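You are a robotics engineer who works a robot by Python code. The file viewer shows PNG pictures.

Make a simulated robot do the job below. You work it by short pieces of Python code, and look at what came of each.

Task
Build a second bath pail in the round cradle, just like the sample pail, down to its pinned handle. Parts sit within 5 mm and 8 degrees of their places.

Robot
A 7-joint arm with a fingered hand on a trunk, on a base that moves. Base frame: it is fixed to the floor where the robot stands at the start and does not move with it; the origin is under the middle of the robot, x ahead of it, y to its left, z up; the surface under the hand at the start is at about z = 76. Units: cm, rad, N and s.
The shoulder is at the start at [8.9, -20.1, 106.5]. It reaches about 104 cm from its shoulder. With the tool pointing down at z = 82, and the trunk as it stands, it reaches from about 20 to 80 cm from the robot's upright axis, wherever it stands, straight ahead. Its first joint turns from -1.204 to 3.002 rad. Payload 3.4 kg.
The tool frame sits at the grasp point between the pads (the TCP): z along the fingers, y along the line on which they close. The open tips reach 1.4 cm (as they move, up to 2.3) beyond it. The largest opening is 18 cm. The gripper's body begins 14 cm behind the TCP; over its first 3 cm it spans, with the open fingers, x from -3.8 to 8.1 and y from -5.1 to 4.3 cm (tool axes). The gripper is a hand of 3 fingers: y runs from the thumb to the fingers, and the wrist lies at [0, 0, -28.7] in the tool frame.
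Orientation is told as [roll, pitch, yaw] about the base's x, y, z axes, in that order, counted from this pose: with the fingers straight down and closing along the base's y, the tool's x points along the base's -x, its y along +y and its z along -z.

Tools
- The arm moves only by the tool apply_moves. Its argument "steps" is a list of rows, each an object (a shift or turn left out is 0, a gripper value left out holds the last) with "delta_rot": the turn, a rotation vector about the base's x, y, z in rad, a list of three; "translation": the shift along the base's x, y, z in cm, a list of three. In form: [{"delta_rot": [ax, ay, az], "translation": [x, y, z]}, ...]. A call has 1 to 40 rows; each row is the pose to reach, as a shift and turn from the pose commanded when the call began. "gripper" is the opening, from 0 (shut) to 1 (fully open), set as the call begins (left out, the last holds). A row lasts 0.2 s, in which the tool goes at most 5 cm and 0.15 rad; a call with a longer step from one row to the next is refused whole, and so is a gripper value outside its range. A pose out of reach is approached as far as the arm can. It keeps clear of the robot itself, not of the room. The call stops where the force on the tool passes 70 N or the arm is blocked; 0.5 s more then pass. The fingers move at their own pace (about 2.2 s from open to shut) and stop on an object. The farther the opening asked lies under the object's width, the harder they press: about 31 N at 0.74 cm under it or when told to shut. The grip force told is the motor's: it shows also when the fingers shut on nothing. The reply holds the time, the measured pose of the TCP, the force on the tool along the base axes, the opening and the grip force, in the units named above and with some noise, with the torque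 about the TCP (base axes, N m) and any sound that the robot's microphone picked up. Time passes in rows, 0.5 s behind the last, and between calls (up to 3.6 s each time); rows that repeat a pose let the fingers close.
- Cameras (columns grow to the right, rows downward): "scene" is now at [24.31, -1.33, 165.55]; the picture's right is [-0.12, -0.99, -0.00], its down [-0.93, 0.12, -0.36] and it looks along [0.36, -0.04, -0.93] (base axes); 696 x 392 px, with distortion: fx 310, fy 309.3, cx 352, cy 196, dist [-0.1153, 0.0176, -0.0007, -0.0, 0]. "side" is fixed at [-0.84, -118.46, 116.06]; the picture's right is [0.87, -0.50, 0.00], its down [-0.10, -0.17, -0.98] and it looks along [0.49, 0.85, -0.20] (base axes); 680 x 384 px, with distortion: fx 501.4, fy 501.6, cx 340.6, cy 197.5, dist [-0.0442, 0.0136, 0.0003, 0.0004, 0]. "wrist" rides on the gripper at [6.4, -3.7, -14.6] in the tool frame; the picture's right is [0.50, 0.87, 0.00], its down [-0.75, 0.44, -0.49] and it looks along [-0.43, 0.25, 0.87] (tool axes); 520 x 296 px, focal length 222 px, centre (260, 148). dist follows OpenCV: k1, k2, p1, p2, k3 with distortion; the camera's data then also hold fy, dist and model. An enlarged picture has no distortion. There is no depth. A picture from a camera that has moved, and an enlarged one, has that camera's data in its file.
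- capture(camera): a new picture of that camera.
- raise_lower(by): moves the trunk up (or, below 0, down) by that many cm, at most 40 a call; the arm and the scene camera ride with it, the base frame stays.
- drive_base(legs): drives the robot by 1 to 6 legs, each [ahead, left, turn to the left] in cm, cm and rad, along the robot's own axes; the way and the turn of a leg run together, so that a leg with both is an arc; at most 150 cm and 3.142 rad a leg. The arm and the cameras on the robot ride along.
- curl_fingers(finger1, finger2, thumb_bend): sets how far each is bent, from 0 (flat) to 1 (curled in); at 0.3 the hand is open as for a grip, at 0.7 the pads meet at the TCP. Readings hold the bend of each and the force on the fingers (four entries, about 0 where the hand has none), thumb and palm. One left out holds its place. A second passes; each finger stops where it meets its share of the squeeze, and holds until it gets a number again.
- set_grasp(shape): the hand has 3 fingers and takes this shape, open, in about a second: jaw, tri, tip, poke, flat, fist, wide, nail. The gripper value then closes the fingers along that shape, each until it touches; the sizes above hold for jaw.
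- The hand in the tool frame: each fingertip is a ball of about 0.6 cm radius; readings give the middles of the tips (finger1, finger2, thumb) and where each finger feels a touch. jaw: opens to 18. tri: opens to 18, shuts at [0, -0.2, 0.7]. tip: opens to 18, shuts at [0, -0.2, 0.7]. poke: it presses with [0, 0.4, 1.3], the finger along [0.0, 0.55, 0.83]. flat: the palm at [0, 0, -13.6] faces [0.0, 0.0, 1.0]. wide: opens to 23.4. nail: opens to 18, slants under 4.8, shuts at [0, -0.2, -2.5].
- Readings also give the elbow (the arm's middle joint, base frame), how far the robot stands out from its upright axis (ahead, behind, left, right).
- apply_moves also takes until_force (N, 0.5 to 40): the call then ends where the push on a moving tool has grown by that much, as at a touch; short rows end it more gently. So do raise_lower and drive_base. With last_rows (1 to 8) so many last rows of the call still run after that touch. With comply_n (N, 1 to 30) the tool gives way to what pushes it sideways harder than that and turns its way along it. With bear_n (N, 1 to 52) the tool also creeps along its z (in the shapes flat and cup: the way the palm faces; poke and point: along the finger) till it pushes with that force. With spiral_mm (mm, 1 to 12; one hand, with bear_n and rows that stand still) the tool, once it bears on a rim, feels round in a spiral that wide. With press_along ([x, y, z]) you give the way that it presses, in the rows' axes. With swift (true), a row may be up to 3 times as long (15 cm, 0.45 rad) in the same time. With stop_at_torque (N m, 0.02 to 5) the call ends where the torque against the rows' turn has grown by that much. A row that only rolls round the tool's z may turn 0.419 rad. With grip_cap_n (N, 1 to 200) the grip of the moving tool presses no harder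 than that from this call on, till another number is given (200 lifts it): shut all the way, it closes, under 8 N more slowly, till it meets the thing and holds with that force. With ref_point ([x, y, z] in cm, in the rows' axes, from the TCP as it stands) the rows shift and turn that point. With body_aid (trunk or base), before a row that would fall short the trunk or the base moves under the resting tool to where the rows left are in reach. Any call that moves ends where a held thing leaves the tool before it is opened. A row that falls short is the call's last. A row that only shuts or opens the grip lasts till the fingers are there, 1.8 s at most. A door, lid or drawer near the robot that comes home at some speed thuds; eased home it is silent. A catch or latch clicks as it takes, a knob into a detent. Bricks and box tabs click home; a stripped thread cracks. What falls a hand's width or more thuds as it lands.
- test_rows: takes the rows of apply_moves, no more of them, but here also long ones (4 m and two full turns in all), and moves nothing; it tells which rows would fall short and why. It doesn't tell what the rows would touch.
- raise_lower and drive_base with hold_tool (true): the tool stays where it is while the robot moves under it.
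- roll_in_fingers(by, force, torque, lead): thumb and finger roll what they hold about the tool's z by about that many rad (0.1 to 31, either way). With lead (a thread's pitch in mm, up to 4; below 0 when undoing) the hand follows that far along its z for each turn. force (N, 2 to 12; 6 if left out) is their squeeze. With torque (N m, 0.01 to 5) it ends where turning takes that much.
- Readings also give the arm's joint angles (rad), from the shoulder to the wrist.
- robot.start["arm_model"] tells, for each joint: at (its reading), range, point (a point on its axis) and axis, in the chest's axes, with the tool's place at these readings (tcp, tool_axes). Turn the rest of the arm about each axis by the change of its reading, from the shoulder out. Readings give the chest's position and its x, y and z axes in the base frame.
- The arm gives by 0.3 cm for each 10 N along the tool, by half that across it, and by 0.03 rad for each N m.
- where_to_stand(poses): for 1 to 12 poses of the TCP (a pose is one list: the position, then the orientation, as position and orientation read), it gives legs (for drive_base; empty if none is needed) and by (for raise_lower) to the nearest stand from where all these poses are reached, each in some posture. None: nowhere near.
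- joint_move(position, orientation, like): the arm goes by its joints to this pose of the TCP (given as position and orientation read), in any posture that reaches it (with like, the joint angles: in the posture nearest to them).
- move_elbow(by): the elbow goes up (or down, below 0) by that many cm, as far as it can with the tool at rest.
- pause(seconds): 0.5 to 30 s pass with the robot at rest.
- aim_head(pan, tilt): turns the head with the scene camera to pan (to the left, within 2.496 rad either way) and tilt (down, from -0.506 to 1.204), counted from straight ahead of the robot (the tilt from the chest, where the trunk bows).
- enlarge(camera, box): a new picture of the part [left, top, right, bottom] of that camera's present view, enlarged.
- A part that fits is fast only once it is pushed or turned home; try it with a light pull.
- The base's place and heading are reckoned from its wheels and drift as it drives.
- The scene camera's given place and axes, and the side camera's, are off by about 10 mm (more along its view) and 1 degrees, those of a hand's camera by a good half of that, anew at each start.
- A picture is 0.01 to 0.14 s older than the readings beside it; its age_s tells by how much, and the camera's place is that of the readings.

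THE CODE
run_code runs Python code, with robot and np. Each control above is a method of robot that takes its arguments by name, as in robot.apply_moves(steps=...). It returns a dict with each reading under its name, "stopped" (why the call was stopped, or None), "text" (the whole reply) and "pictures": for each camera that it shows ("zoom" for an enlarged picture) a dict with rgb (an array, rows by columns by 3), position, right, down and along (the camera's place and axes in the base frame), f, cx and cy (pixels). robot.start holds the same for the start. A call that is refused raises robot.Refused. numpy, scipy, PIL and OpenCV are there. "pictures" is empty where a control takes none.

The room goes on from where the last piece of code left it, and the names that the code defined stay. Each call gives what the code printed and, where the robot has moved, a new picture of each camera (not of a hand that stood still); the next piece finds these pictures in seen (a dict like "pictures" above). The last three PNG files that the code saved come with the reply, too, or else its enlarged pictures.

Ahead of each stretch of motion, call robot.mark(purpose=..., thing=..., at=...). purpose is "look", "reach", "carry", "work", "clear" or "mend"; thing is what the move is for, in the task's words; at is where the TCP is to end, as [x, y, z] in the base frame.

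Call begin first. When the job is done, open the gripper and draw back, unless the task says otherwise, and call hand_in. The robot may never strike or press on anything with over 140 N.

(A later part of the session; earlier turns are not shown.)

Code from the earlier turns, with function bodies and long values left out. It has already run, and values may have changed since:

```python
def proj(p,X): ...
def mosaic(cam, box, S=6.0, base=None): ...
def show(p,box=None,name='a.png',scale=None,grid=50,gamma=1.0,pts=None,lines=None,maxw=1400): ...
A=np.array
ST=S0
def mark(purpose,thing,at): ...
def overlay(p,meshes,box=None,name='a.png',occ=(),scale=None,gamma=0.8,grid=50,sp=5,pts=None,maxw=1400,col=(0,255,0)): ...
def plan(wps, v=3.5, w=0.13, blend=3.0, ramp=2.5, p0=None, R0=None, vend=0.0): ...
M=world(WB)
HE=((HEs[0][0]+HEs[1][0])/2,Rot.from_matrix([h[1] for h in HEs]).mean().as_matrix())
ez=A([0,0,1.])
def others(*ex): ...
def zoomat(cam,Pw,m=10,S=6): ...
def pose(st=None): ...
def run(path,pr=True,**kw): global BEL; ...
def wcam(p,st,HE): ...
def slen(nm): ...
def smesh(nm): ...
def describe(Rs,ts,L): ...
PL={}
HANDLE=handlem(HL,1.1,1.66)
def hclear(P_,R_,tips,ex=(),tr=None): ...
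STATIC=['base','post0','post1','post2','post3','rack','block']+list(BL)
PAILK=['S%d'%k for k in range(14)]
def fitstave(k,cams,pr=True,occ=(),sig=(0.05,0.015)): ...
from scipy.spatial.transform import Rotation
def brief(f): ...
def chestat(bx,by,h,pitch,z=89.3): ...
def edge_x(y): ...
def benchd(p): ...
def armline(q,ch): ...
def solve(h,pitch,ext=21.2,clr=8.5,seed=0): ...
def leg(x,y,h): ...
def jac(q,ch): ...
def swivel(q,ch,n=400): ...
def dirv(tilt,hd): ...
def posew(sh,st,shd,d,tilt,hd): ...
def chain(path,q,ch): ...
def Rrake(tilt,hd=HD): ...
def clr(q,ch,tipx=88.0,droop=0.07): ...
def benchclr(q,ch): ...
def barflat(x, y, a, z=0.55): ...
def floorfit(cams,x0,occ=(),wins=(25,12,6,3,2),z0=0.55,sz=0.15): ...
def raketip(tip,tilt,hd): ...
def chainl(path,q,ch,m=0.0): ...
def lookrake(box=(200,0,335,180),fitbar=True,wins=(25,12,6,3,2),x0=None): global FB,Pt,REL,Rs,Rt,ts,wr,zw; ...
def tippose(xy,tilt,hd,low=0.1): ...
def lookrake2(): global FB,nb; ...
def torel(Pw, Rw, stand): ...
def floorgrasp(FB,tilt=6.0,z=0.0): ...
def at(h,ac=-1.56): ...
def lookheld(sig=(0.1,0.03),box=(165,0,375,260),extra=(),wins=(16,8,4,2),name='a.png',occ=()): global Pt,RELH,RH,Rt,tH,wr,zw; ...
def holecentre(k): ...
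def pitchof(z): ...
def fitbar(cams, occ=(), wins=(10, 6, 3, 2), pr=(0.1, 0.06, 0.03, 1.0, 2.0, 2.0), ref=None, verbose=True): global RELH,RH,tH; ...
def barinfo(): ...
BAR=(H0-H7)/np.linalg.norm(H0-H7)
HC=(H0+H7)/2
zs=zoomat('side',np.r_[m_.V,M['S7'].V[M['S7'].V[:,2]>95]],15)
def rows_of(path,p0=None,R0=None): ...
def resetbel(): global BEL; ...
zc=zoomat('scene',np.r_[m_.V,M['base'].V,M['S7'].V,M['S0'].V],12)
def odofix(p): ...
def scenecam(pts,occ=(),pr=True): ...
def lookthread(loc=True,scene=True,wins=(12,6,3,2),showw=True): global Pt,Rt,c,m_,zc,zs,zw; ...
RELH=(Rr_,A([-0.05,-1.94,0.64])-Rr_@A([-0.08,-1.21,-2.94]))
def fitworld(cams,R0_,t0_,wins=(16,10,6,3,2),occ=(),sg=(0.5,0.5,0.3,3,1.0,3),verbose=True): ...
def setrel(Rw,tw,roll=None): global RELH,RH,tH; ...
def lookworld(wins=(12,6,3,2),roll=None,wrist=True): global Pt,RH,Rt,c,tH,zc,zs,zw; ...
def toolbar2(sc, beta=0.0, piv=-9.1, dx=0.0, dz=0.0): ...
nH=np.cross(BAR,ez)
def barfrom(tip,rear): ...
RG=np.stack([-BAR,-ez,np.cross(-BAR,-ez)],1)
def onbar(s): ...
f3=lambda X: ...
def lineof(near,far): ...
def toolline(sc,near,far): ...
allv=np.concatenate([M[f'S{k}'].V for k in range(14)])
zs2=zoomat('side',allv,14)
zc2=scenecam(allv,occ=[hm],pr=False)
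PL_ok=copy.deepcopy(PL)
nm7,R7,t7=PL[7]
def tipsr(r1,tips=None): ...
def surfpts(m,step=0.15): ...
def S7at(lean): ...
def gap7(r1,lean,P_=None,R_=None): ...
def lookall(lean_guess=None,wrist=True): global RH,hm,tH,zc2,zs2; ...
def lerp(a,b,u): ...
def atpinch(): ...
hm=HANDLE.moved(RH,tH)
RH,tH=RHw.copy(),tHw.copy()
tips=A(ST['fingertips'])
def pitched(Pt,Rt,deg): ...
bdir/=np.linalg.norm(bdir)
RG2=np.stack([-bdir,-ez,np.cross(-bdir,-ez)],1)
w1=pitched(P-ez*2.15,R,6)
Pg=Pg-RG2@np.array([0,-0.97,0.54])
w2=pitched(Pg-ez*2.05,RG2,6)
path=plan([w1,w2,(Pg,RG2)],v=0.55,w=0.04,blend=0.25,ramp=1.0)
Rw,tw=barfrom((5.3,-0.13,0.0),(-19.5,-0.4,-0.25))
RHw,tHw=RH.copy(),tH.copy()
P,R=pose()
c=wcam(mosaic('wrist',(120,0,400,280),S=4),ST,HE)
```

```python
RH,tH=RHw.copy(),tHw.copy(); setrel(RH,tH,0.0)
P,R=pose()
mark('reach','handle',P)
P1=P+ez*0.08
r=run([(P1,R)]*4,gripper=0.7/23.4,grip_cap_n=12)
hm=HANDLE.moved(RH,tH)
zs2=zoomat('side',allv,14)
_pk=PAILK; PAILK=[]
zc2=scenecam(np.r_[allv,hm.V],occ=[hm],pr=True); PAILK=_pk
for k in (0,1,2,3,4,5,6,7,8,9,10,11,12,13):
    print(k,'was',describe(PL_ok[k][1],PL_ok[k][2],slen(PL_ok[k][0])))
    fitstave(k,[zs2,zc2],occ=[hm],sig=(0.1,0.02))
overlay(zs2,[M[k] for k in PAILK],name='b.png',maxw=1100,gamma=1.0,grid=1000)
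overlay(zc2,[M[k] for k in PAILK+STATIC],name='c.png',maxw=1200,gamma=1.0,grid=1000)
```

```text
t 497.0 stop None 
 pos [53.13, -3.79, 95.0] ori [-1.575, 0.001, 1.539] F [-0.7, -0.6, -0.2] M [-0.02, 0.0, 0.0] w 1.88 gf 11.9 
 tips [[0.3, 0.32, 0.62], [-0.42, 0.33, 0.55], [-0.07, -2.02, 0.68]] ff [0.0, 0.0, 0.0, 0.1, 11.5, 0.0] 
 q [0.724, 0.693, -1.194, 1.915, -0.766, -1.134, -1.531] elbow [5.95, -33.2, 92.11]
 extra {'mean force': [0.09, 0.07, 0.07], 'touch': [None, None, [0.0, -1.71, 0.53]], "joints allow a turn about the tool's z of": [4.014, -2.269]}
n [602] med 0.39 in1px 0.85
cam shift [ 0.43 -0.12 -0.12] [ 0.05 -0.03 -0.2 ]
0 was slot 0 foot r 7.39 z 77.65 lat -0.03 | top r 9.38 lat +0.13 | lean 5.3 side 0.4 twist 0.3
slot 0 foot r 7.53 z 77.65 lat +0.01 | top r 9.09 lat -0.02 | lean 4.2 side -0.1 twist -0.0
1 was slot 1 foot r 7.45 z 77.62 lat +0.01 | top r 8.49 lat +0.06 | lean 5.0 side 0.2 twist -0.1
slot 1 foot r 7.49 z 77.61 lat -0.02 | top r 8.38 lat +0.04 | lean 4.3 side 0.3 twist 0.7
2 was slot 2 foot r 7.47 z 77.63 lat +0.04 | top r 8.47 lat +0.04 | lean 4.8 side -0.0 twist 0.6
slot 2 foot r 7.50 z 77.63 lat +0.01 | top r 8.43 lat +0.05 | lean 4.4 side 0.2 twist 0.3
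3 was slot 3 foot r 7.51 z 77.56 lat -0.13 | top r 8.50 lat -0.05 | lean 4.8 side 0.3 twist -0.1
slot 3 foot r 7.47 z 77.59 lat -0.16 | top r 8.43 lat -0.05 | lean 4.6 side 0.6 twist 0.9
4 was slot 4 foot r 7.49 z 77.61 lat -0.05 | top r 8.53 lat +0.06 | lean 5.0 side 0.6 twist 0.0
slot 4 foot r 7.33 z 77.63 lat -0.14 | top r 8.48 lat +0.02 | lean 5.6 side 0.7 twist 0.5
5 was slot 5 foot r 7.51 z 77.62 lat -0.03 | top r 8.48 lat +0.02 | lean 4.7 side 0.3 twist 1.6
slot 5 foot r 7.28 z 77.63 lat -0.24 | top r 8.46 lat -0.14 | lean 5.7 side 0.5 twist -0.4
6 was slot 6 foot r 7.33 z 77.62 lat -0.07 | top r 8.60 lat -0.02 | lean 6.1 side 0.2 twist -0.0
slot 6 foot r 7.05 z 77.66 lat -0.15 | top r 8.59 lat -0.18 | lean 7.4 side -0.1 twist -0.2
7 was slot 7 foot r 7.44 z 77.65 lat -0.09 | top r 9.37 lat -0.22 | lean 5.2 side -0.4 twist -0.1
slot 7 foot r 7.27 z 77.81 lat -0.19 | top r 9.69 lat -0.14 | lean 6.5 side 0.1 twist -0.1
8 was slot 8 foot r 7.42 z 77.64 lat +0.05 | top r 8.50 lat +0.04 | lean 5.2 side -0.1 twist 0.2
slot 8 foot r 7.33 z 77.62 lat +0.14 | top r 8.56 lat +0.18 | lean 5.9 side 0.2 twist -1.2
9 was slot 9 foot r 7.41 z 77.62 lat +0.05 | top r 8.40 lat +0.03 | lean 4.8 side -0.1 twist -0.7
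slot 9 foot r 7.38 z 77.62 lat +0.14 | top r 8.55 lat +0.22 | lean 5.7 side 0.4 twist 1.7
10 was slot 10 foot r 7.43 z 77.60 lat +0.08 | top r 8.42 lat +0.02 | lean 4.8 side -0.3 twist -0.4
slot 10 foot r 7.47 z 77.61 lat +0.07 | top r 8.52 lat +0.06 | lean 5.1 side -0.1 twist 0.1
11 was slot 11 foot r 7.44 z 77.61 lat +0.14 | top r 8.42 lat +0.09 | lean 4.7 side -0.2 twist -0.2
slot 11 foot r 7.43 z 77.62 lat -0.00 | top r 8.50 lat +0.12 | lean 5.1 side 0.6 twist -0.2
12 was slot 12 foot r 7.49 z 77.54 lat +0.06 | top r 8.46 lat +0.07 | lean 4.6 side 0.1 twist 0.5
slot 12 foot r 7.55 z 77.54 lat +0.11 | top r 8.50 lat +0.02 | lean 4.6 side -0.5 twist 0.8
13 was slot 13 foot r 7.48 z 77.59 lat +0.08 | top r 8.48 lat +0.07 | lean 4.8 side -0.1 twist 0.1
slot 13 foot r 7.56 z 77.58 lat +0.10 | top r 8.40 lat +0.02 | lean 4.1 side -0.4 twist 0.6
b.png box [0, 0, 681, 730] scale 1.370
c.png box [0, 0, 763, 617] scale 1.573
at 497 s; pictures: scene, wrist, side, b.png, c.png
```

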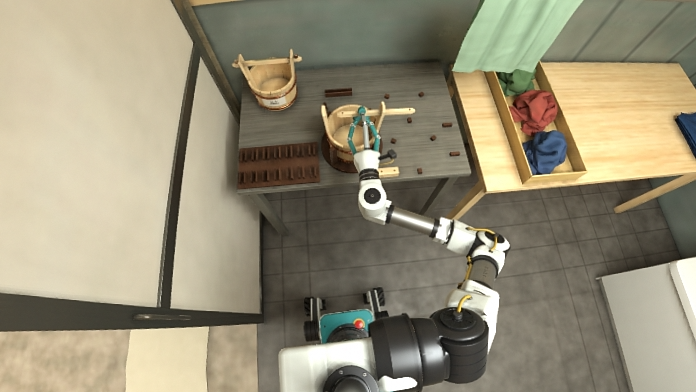

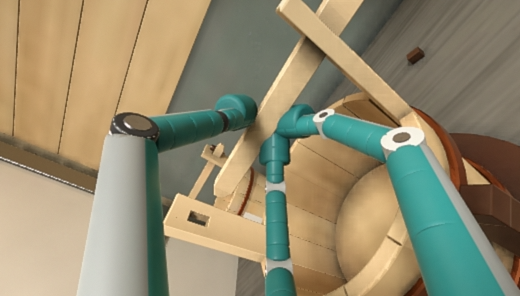

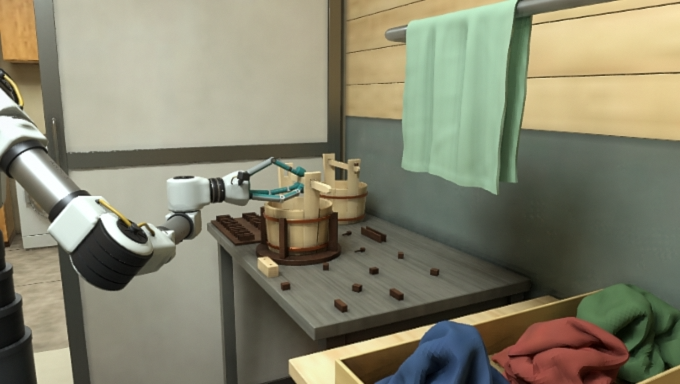

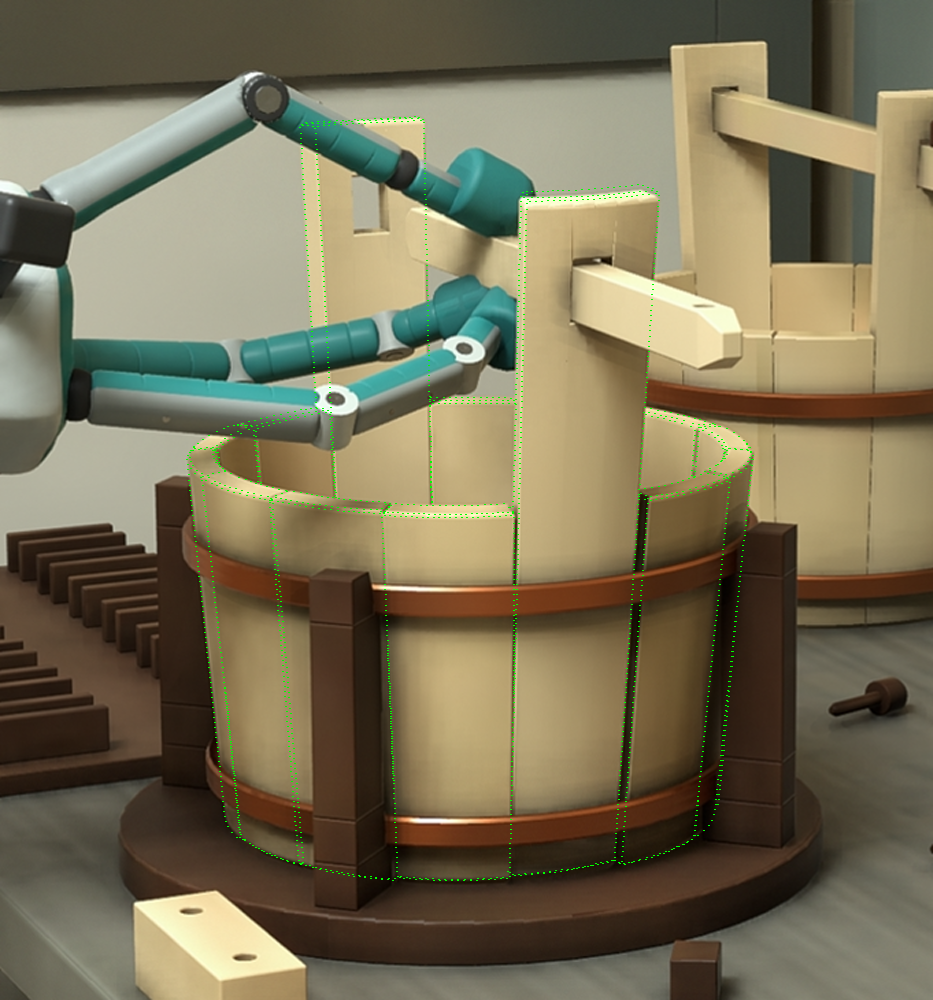

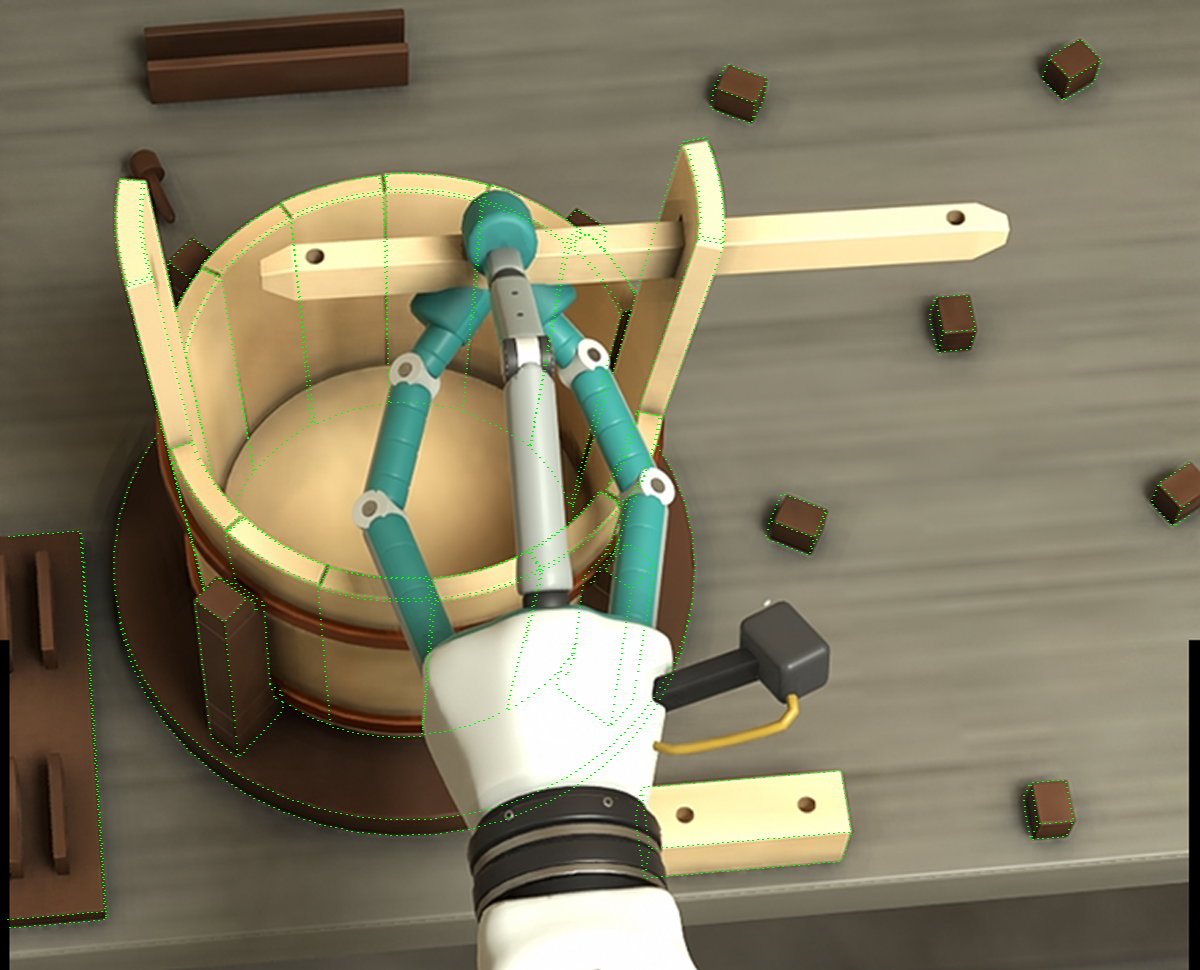

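```python
print('holes',f3(holecentre(7)),f3(holecentre(0)))
def barlook(wins=(8,5,3,2),name='b.png'):
    global RH,tH,hm,zs,zc
    P,R=pose(); hm=HANDLE.moved(R@RELH[0],P+R@RELH[1])
    top=np.r_[M['S7'].V[M['S7'].V[:,2]>94],M['S0'].V[M['S0'].V[:,2]>94]]
    zs=zoomat('side',np.r_[hm.V,top],12)
    zc=scenecam(np.r_[allv,hm.V],occ=[hm],pr=False)
    RH,tH=fitworld([zs,zc],R@RELH[0],P+R@RELH[1],wins=wins,occ=others()); barinfo()
    hm=HANDLE.moved(RH,tH)
    h=proj(zs,holecentre(7)[None])[0]
    overlay(zs,[hm,M['S7'],M['S0']],box=(int(h[0]-200),int(h[1]-100),int(h[0]+160),int(h[1]+100)),name=name,maxw=1400,gamma=1.0,grid=1000,sp=9)
    h=proj(zc,HC[None])[0]
    overlay(zc,[hm,M['S7'],M['S0']],box=(max(0,int(h[0]-270)),int(h[1]-80),int(h[0]+400),int(h[1]+70)),name='c.png',maxw=1400,gamma=1.0,grid=1000,sp=9)
barlook()
setrel(RH,tH,0.0); atpinch()
from PIL import Image
def holezoom(k=7,name='a.png',n=4):
    X=holecentre(k)
    ims=[]
    for i in range(n):
        z=zoomat('side',np.array([X+ez*1.3,X-ez*1.3,X+nH*1.3,X-nH*1.3]),8); ims.append(z['rgb'].astype(float))
    z['rgb']=np.mean(ims,0).round().astype(np.uint8)
    show(z,name=name,maxw=900,grid=10000,gamma=1.0); return z
zh0=holezoom(); print(zh0['rgb'].shape,zh0['f'])
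```

```text
holes [-9.34 -0.12  0.  ] [8.92 0.12 0.  ]
n [128, 287] med 0.25 in1px 0.90
tip (s,dx,dz) [ 4.95  0.33 -0.39] centre [-7.43 -0.08 -0.23] rear [-19.82  -0.49  -0.06] roll -2.8
axis at near hole [-9.1  -0.14 -0.21] far hole [ 9.1   0.47 -0.45]
b.png box [189, 121, 549, 321] scale 3.889
c.png box [0, 85, 660, 235] scale 2.121
bar axis at pinch (tool) [ 0.   -0.75  0.84] [-1.    0.01  0.02] pinch ahead of centre 4.53
a.png box [0, 0, 681, 385] scale 1.322
(385, 681, 3) 3008.3999999999996
at 497 s; pictures: b.png, c.png, a.png
```

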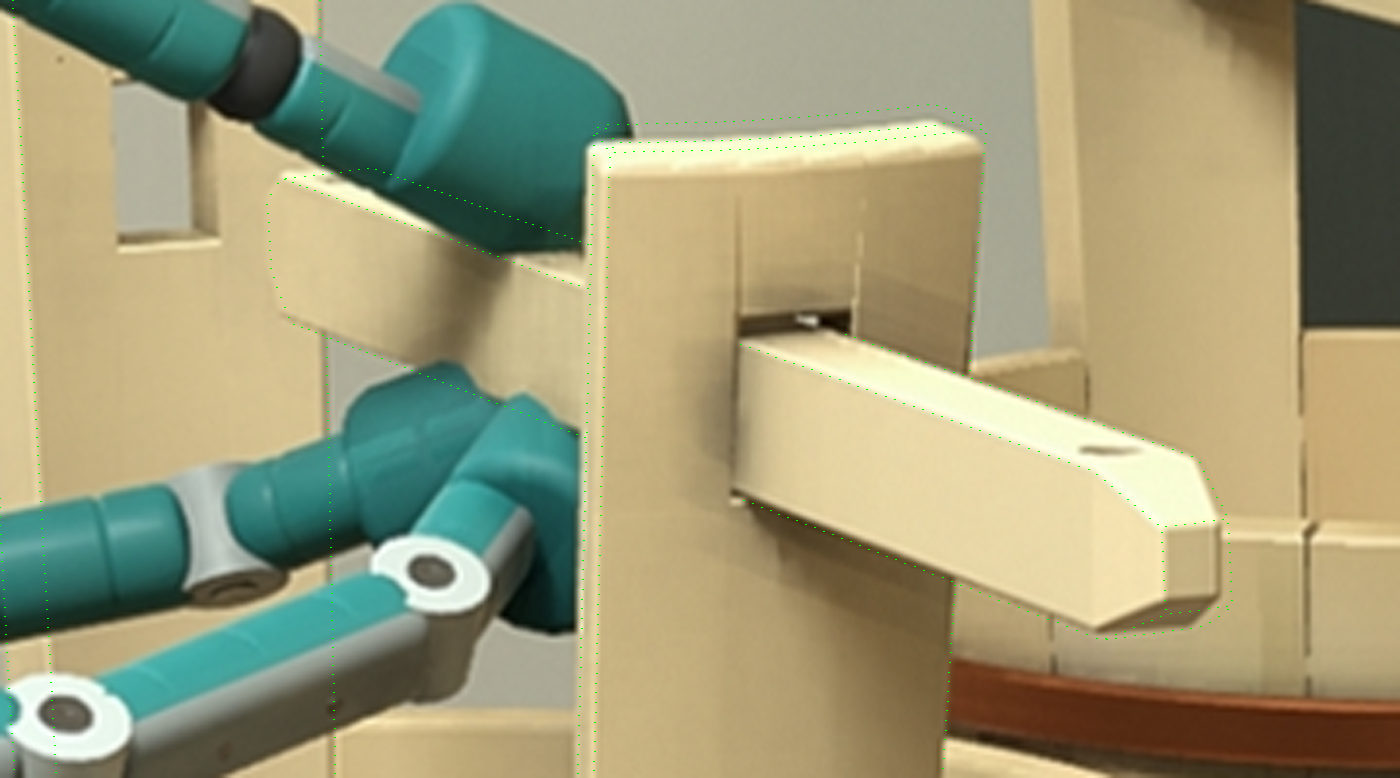

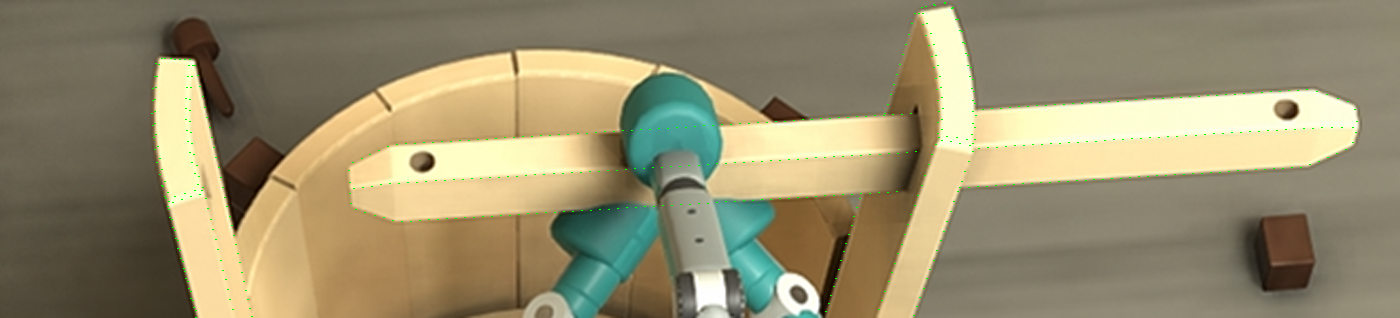

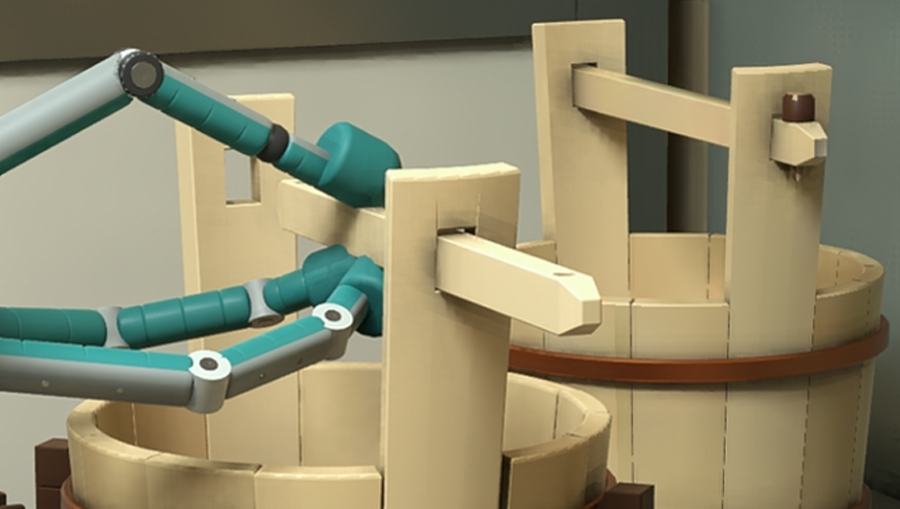

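```python
PL[7]=(nm7,PL[7][1],PL[7][2]-ez*0.17); M['S7']=smesh(nm7).moved(PL[7][1],PL[7][2])
near,far=(-0.13,-0.02),(0.12,-0.05)
P,R=pose()
w1=toolline(-7.43,near,far)
print((w1[0]-P).round(2),np.degrees(Rotation.from_matrix(w1[1]@R.T).as_rotvec()).round(2))
mark('carry','handle',w1[0])
r=run([lerp((P,R),w1,0.5),w1])
barlook()
setrel(RH,tH,0.0); atpinch()
```

```text
[-0.11  0.    0.26] [ 0.71 -0.04  1.12]
t 497.8 stop None 
 pos [52.85, -3.85, 95.43] ori [-1.573, -0.009, 1.561] F [0.7, 0.2, 0.8] M [-0.02, 0.01, -0.03] w 1.88 gf 12.5 
 tips [[0.29, 0.28, 0.67], [-0.42, 0.33, 0.55], [-0.07, -2.02, 0.68]] ff [0.0, 0.0, 0.0, 0.0, 11.5, 0.1] 
 q [0.737, 0.716, -1.206, 1.932, -0.756, -1.122, -1.51] elbow [5.85, -33.9, 92.49]
 extra {'touch': [None, None, [0.01, -1.68, 0.62]], "joints allow a turn about the tool's z of": [4.014, -2.269]}
n [136, 288] med 0.27 in1px 0.87
tip (s,dx,dz) [ 4.99 -0.14  0.2 ] centre [-7.4  -0.19 -0.04] rear [-19.8   -0.23  -0.29] roll -2.7
axis at near hole [-9.1  -0.19 -0.07] far hole [ 9.1  -0.13  0.28]
b.png box [185, 124, 545, 324] scale 3.889
c.png box [0, 84, 661, 234] scale 2.118
bar axis at pinch (tool) [ 0.   -0.83  0.71] [-1.   -0.01  0.01] pinch ahead of centre 4.5
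at 498 s; pictures: scene, wrist, side, b.png, c.png
```

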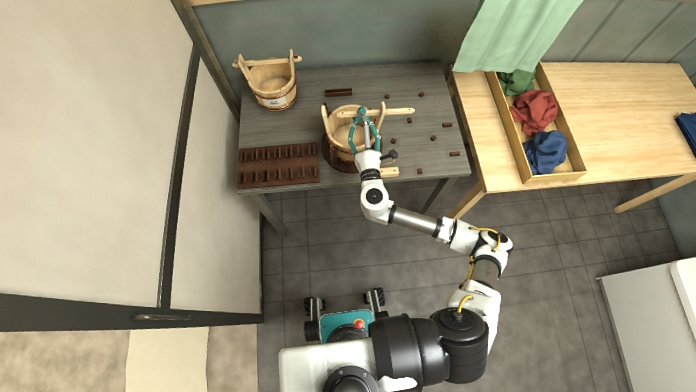

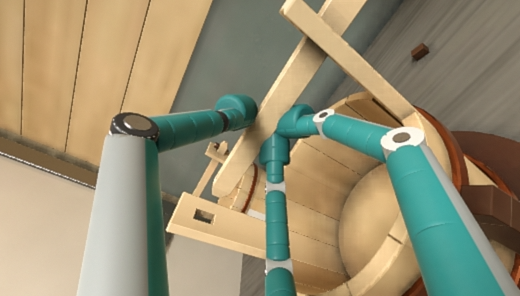

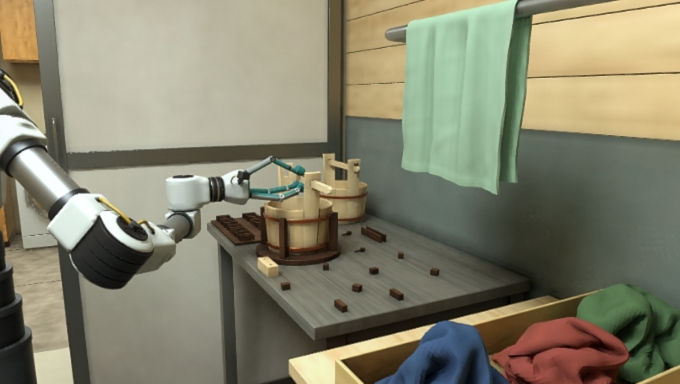

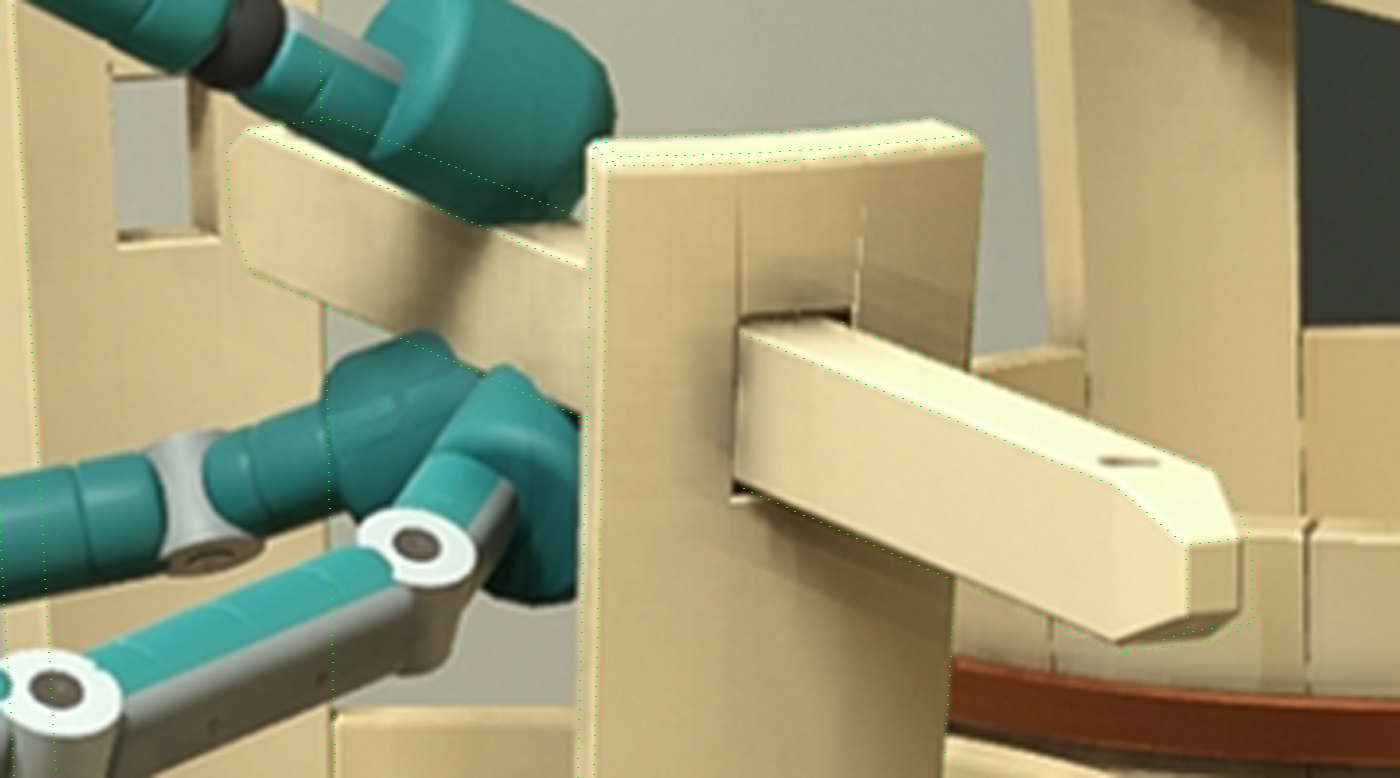

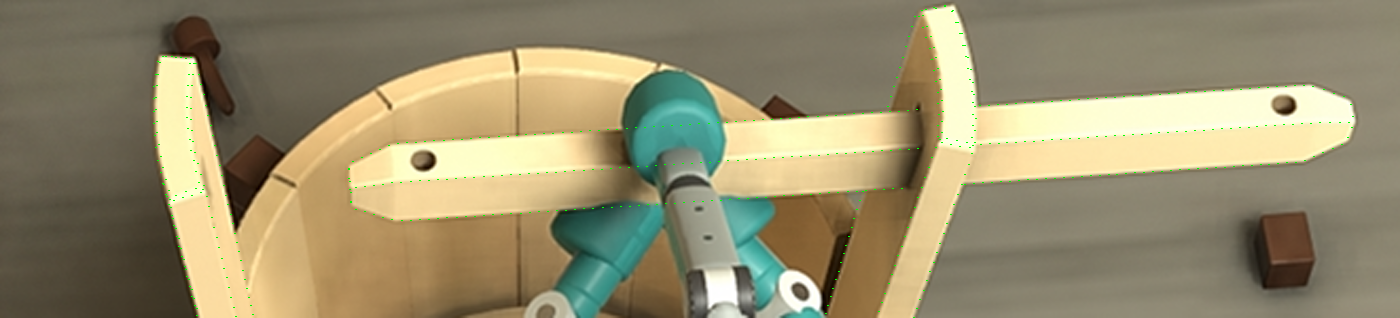

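```python
def advance(sc,near,far,step=0.45,**kw):
    P,R=pose(); w1=toolline(sc,near,far)
    d=np.linalg.norm(w1[0]-P); n=max(2,int(np.ceil(d/step)))
    print((w1[0]-P).round(2),np.degrees(Rotation.from_matrix(w1[1]@R.T).as_rotvec()).round(2))
    mark('carry','handle',w1[0])
    return run([lerp((P,R),w1,(k+1)/n) for k in range(n)],**kw)
r=advance(-6.2,(-0.12,-0.07),(0.04,0.12))
barlook()
setrel(RH,tH,0.0); atpinch()
```

```text
[ 0.16  1.18 -0.05] [-0.83  0.04 -0.3 ]
t 498.8 stop None 
 pos [53.19, -2.54, 95.29] ori [-1.569, 0.005, 1.554] F [-0.3, 0.0, -0.3] M [0.03, -0.01, 0.0] w 1.88 gf 11.7 
 tips [[0.29, 0.28, 0.67], [-0.42, 0.33, 0.55], [-0.07, -2.02, 0.68]] ff [0.0, 0.0, 0.1, 0.0, 11.5, 0.0] 
 q [0.747, 0.677, -1.216, 1.918, -0.75, -1.147, -1.543] elbow [6.75, -32.94, 91.82]
 extra {'touch': [None, None, [-0.01, -1.66, 0.65]], "joints allow a turn about the tool's z of": [4.014, -2.269]}
n [128, 291] med 0.25 in1px 0.92
tip (s,dx,dz) [6.23 0.18 0.03] centre [-6.16 -0.02 -0.02] rear [-18.56  -0.21  -0.06] roll -2.6
axis at near hole [-9.1  -0.06 -0.03] far hole [9.1  0.22 0.04]
b.png box [191, 126, 551, 326] scale 3.889
c.png box [0, 83, 661, 233] scale 2.118
bar axis at pinch (tool) [ 0.   -0.83  0.82] [-1.   -0.01  0.02] pinch ahead of centre 4.46
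at 499 s; pictures: scene, wrist, side, b.png, c.png
```

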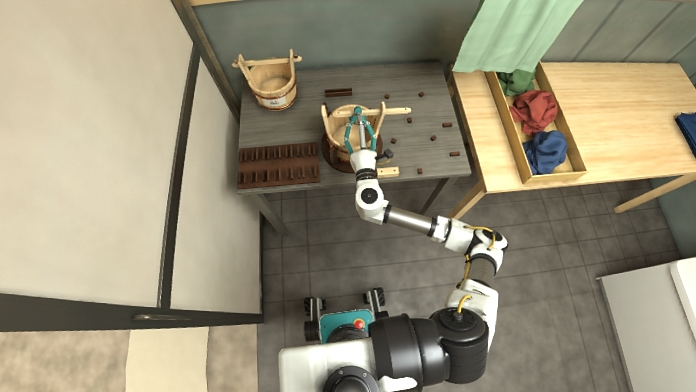

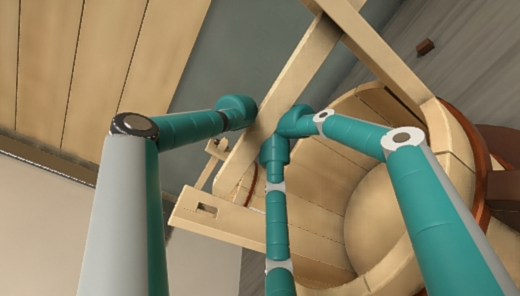

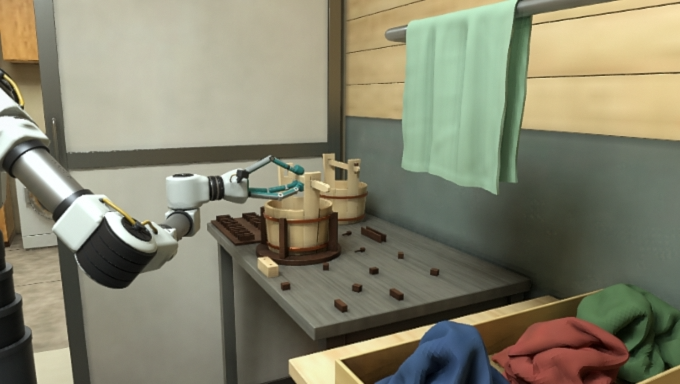

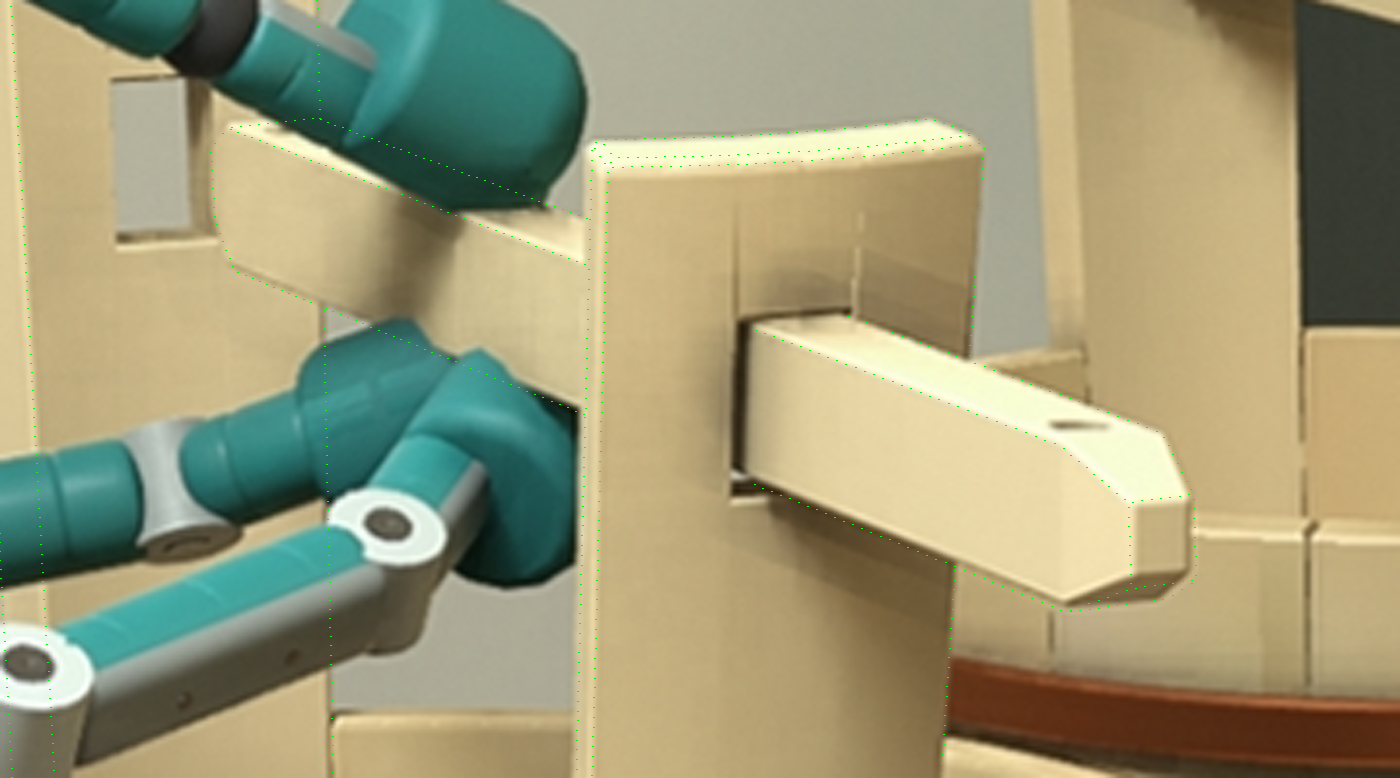

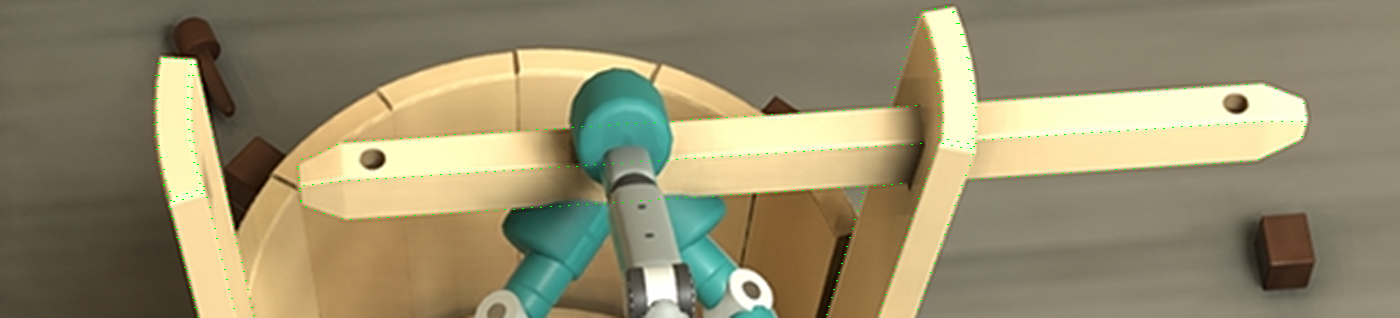

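```python
r=advance(-4.4,(-0.11,-0.07),(0.15,0.0))
barlook()
setrel(RH,tH,0.0); atpinch()
c=wcam(mosaic('wrist',(160,130,300,240),S=6),ST,HE); show(c,name='a.png',maxw=900,grid=10000)
```

```text
[ 0.04  1.76 -0.04] [-0.09  0.01  0.09]
t 500.1 stop None 
 pos [53.15, -0.74, 95.28] ori [-1.571, 0.005, 1.552] F [-0.2, 0.5, -0.2] M [-0.01, -0.01, 0.0] w 1.88 gf 11.6 
 tips [[0.29, 0.28, 0.67], [-0.42, 0.33, 0.55], [-0.07, -2.02, 0.68]] ff [0.0, 0.0, 0.0, 0.1, 11.5, 0.0] 
 q [0.752, 0.634, -1.225, 1.904, -0.756, -1.169, -1.562] elbow [7.52, -31.38, 91.97]
 extra {'touch': [None, None, [0.07, -1.64, 0.6]], "joints allow a turn about the tool's z of": [3.84, -2.269]}
n [123, 286] med 0.28 in1px 0.91
tip (s,dx,dz) [7.97 0.09 0.  ] centre [-4.42 -0.1  -0.05] rear [-16.82  -0.29  -0.1 ] roll -2.6
axis at near hole [-9.1  -0.17 -0.07] far hole [9.1  0.11 0.01]
b.png box [202, 129, 562, 329] scale 3.889
c.png box [0, 82, 670, 232] scale 2.090
bar axis at pinch (tool) [ 0.   -0.84  0.77] [-1.   -0.01  0.02] pinch ahead of centre 4.48
a.png box [0, 0, 840, 660] scale 1.071
at 500 s; pictures: scene, wrist, side, b.png, c.png, a.png
```

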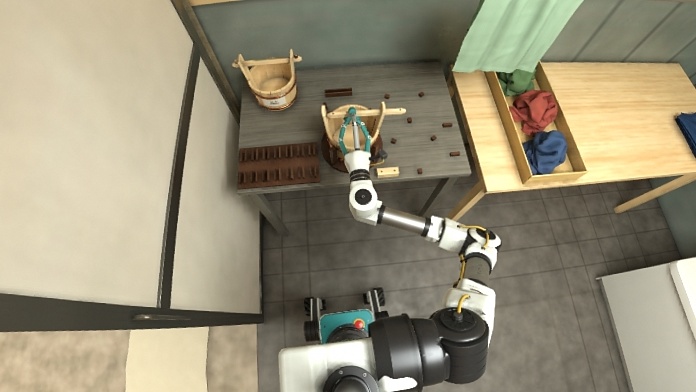

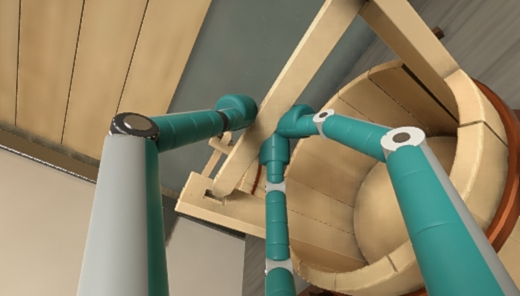

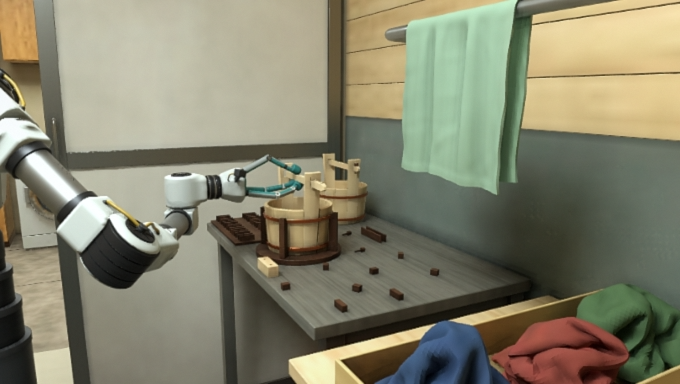

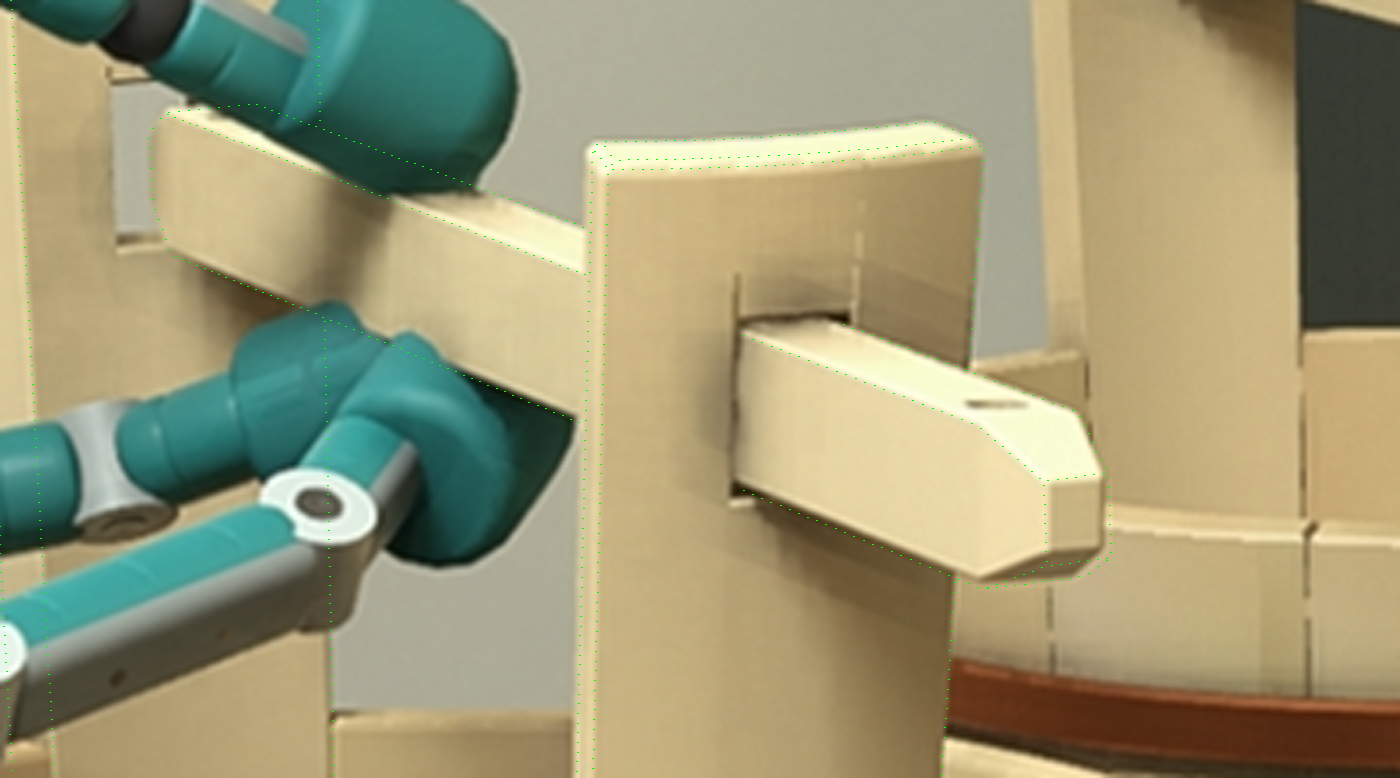

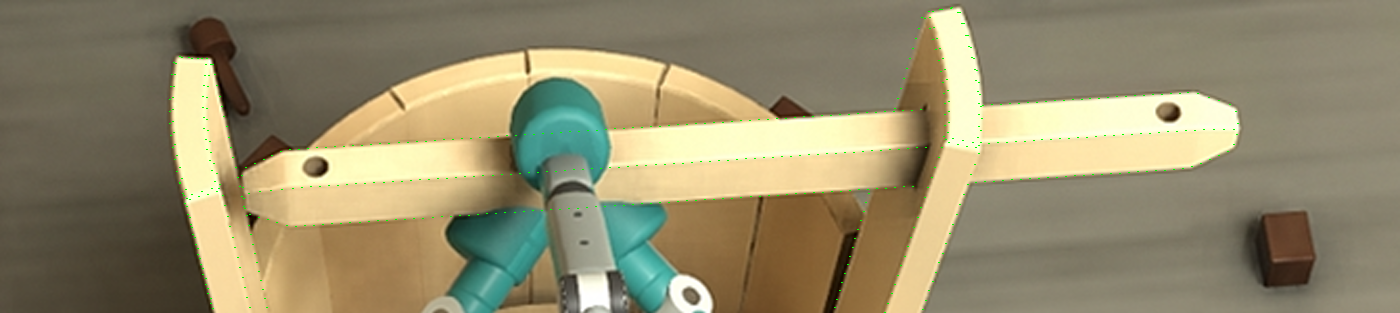

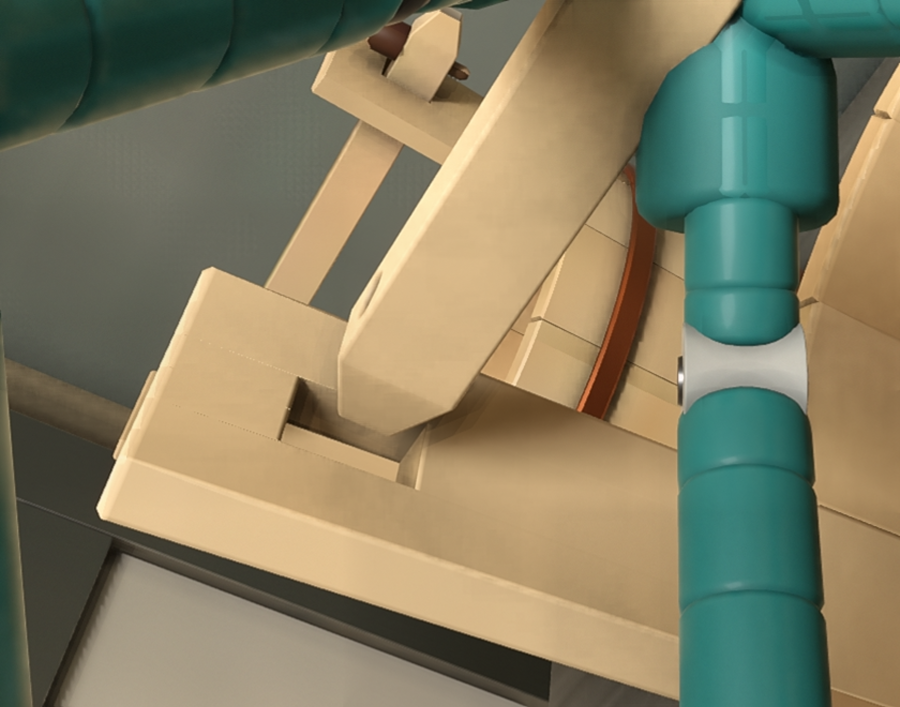

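```python
r=advance(-2.3,(-0.14,-0.06),(0.12,0.0))
barlook()
setrel(RH,tH,0.0); atpinch()
```

```text
[ 0.13  2.11 -0.  ] [-0.15  0.01  0.06]
t 501.5 stop None 
 pos [53.12, 1.18, 95.14] ori [-1.569, 0.005, 1.554] F [0.2, -0.6, 0.3] M [-0.02, 0.0, -0.04] w 1.88 gf 11.8 
 tips [[0.29, 0.28, 0.67], [-0.42, 0.33, 0.55], [-0.07, -2.02, 0.68]] ff [0.0, 0.0, 0.1, 0.0, 11.6, 0.0] 
 q [0.759, 0.583, -1.234, 1.881, -0.761, -1.19, -1.581] elbow [8.06, -29.59, 91.03]
 extra {'touch': [None, None, [0.0, -1.74, 0.58]], "joints allow a turn about the tool's z of": [3.84, -2.269]}
n [105, 272] med 0.29 in1px 0.88
tip (s,dx,dz) [10.04  0.25 -0.17] centre [-2.35 -0.01 -0.12] rear [-14.74  -0.27  -0.07] roll -2.3
axis at near hole [-9.1  -0.16 -0.09] far hole [ 9.1   0.23 -0.16]
b.png box [214, 134, 574, 334] scale 3.889
c.png box [20, 82, 690, 232] scale 2.090
bar axis at pinch (tool) [ 0.   -0.74  0.83] [-1.   -0.    0.03] pinch ahead of centre 4.54
at 502 s; pictures: scene, wrist, side, b.png, c.png
```

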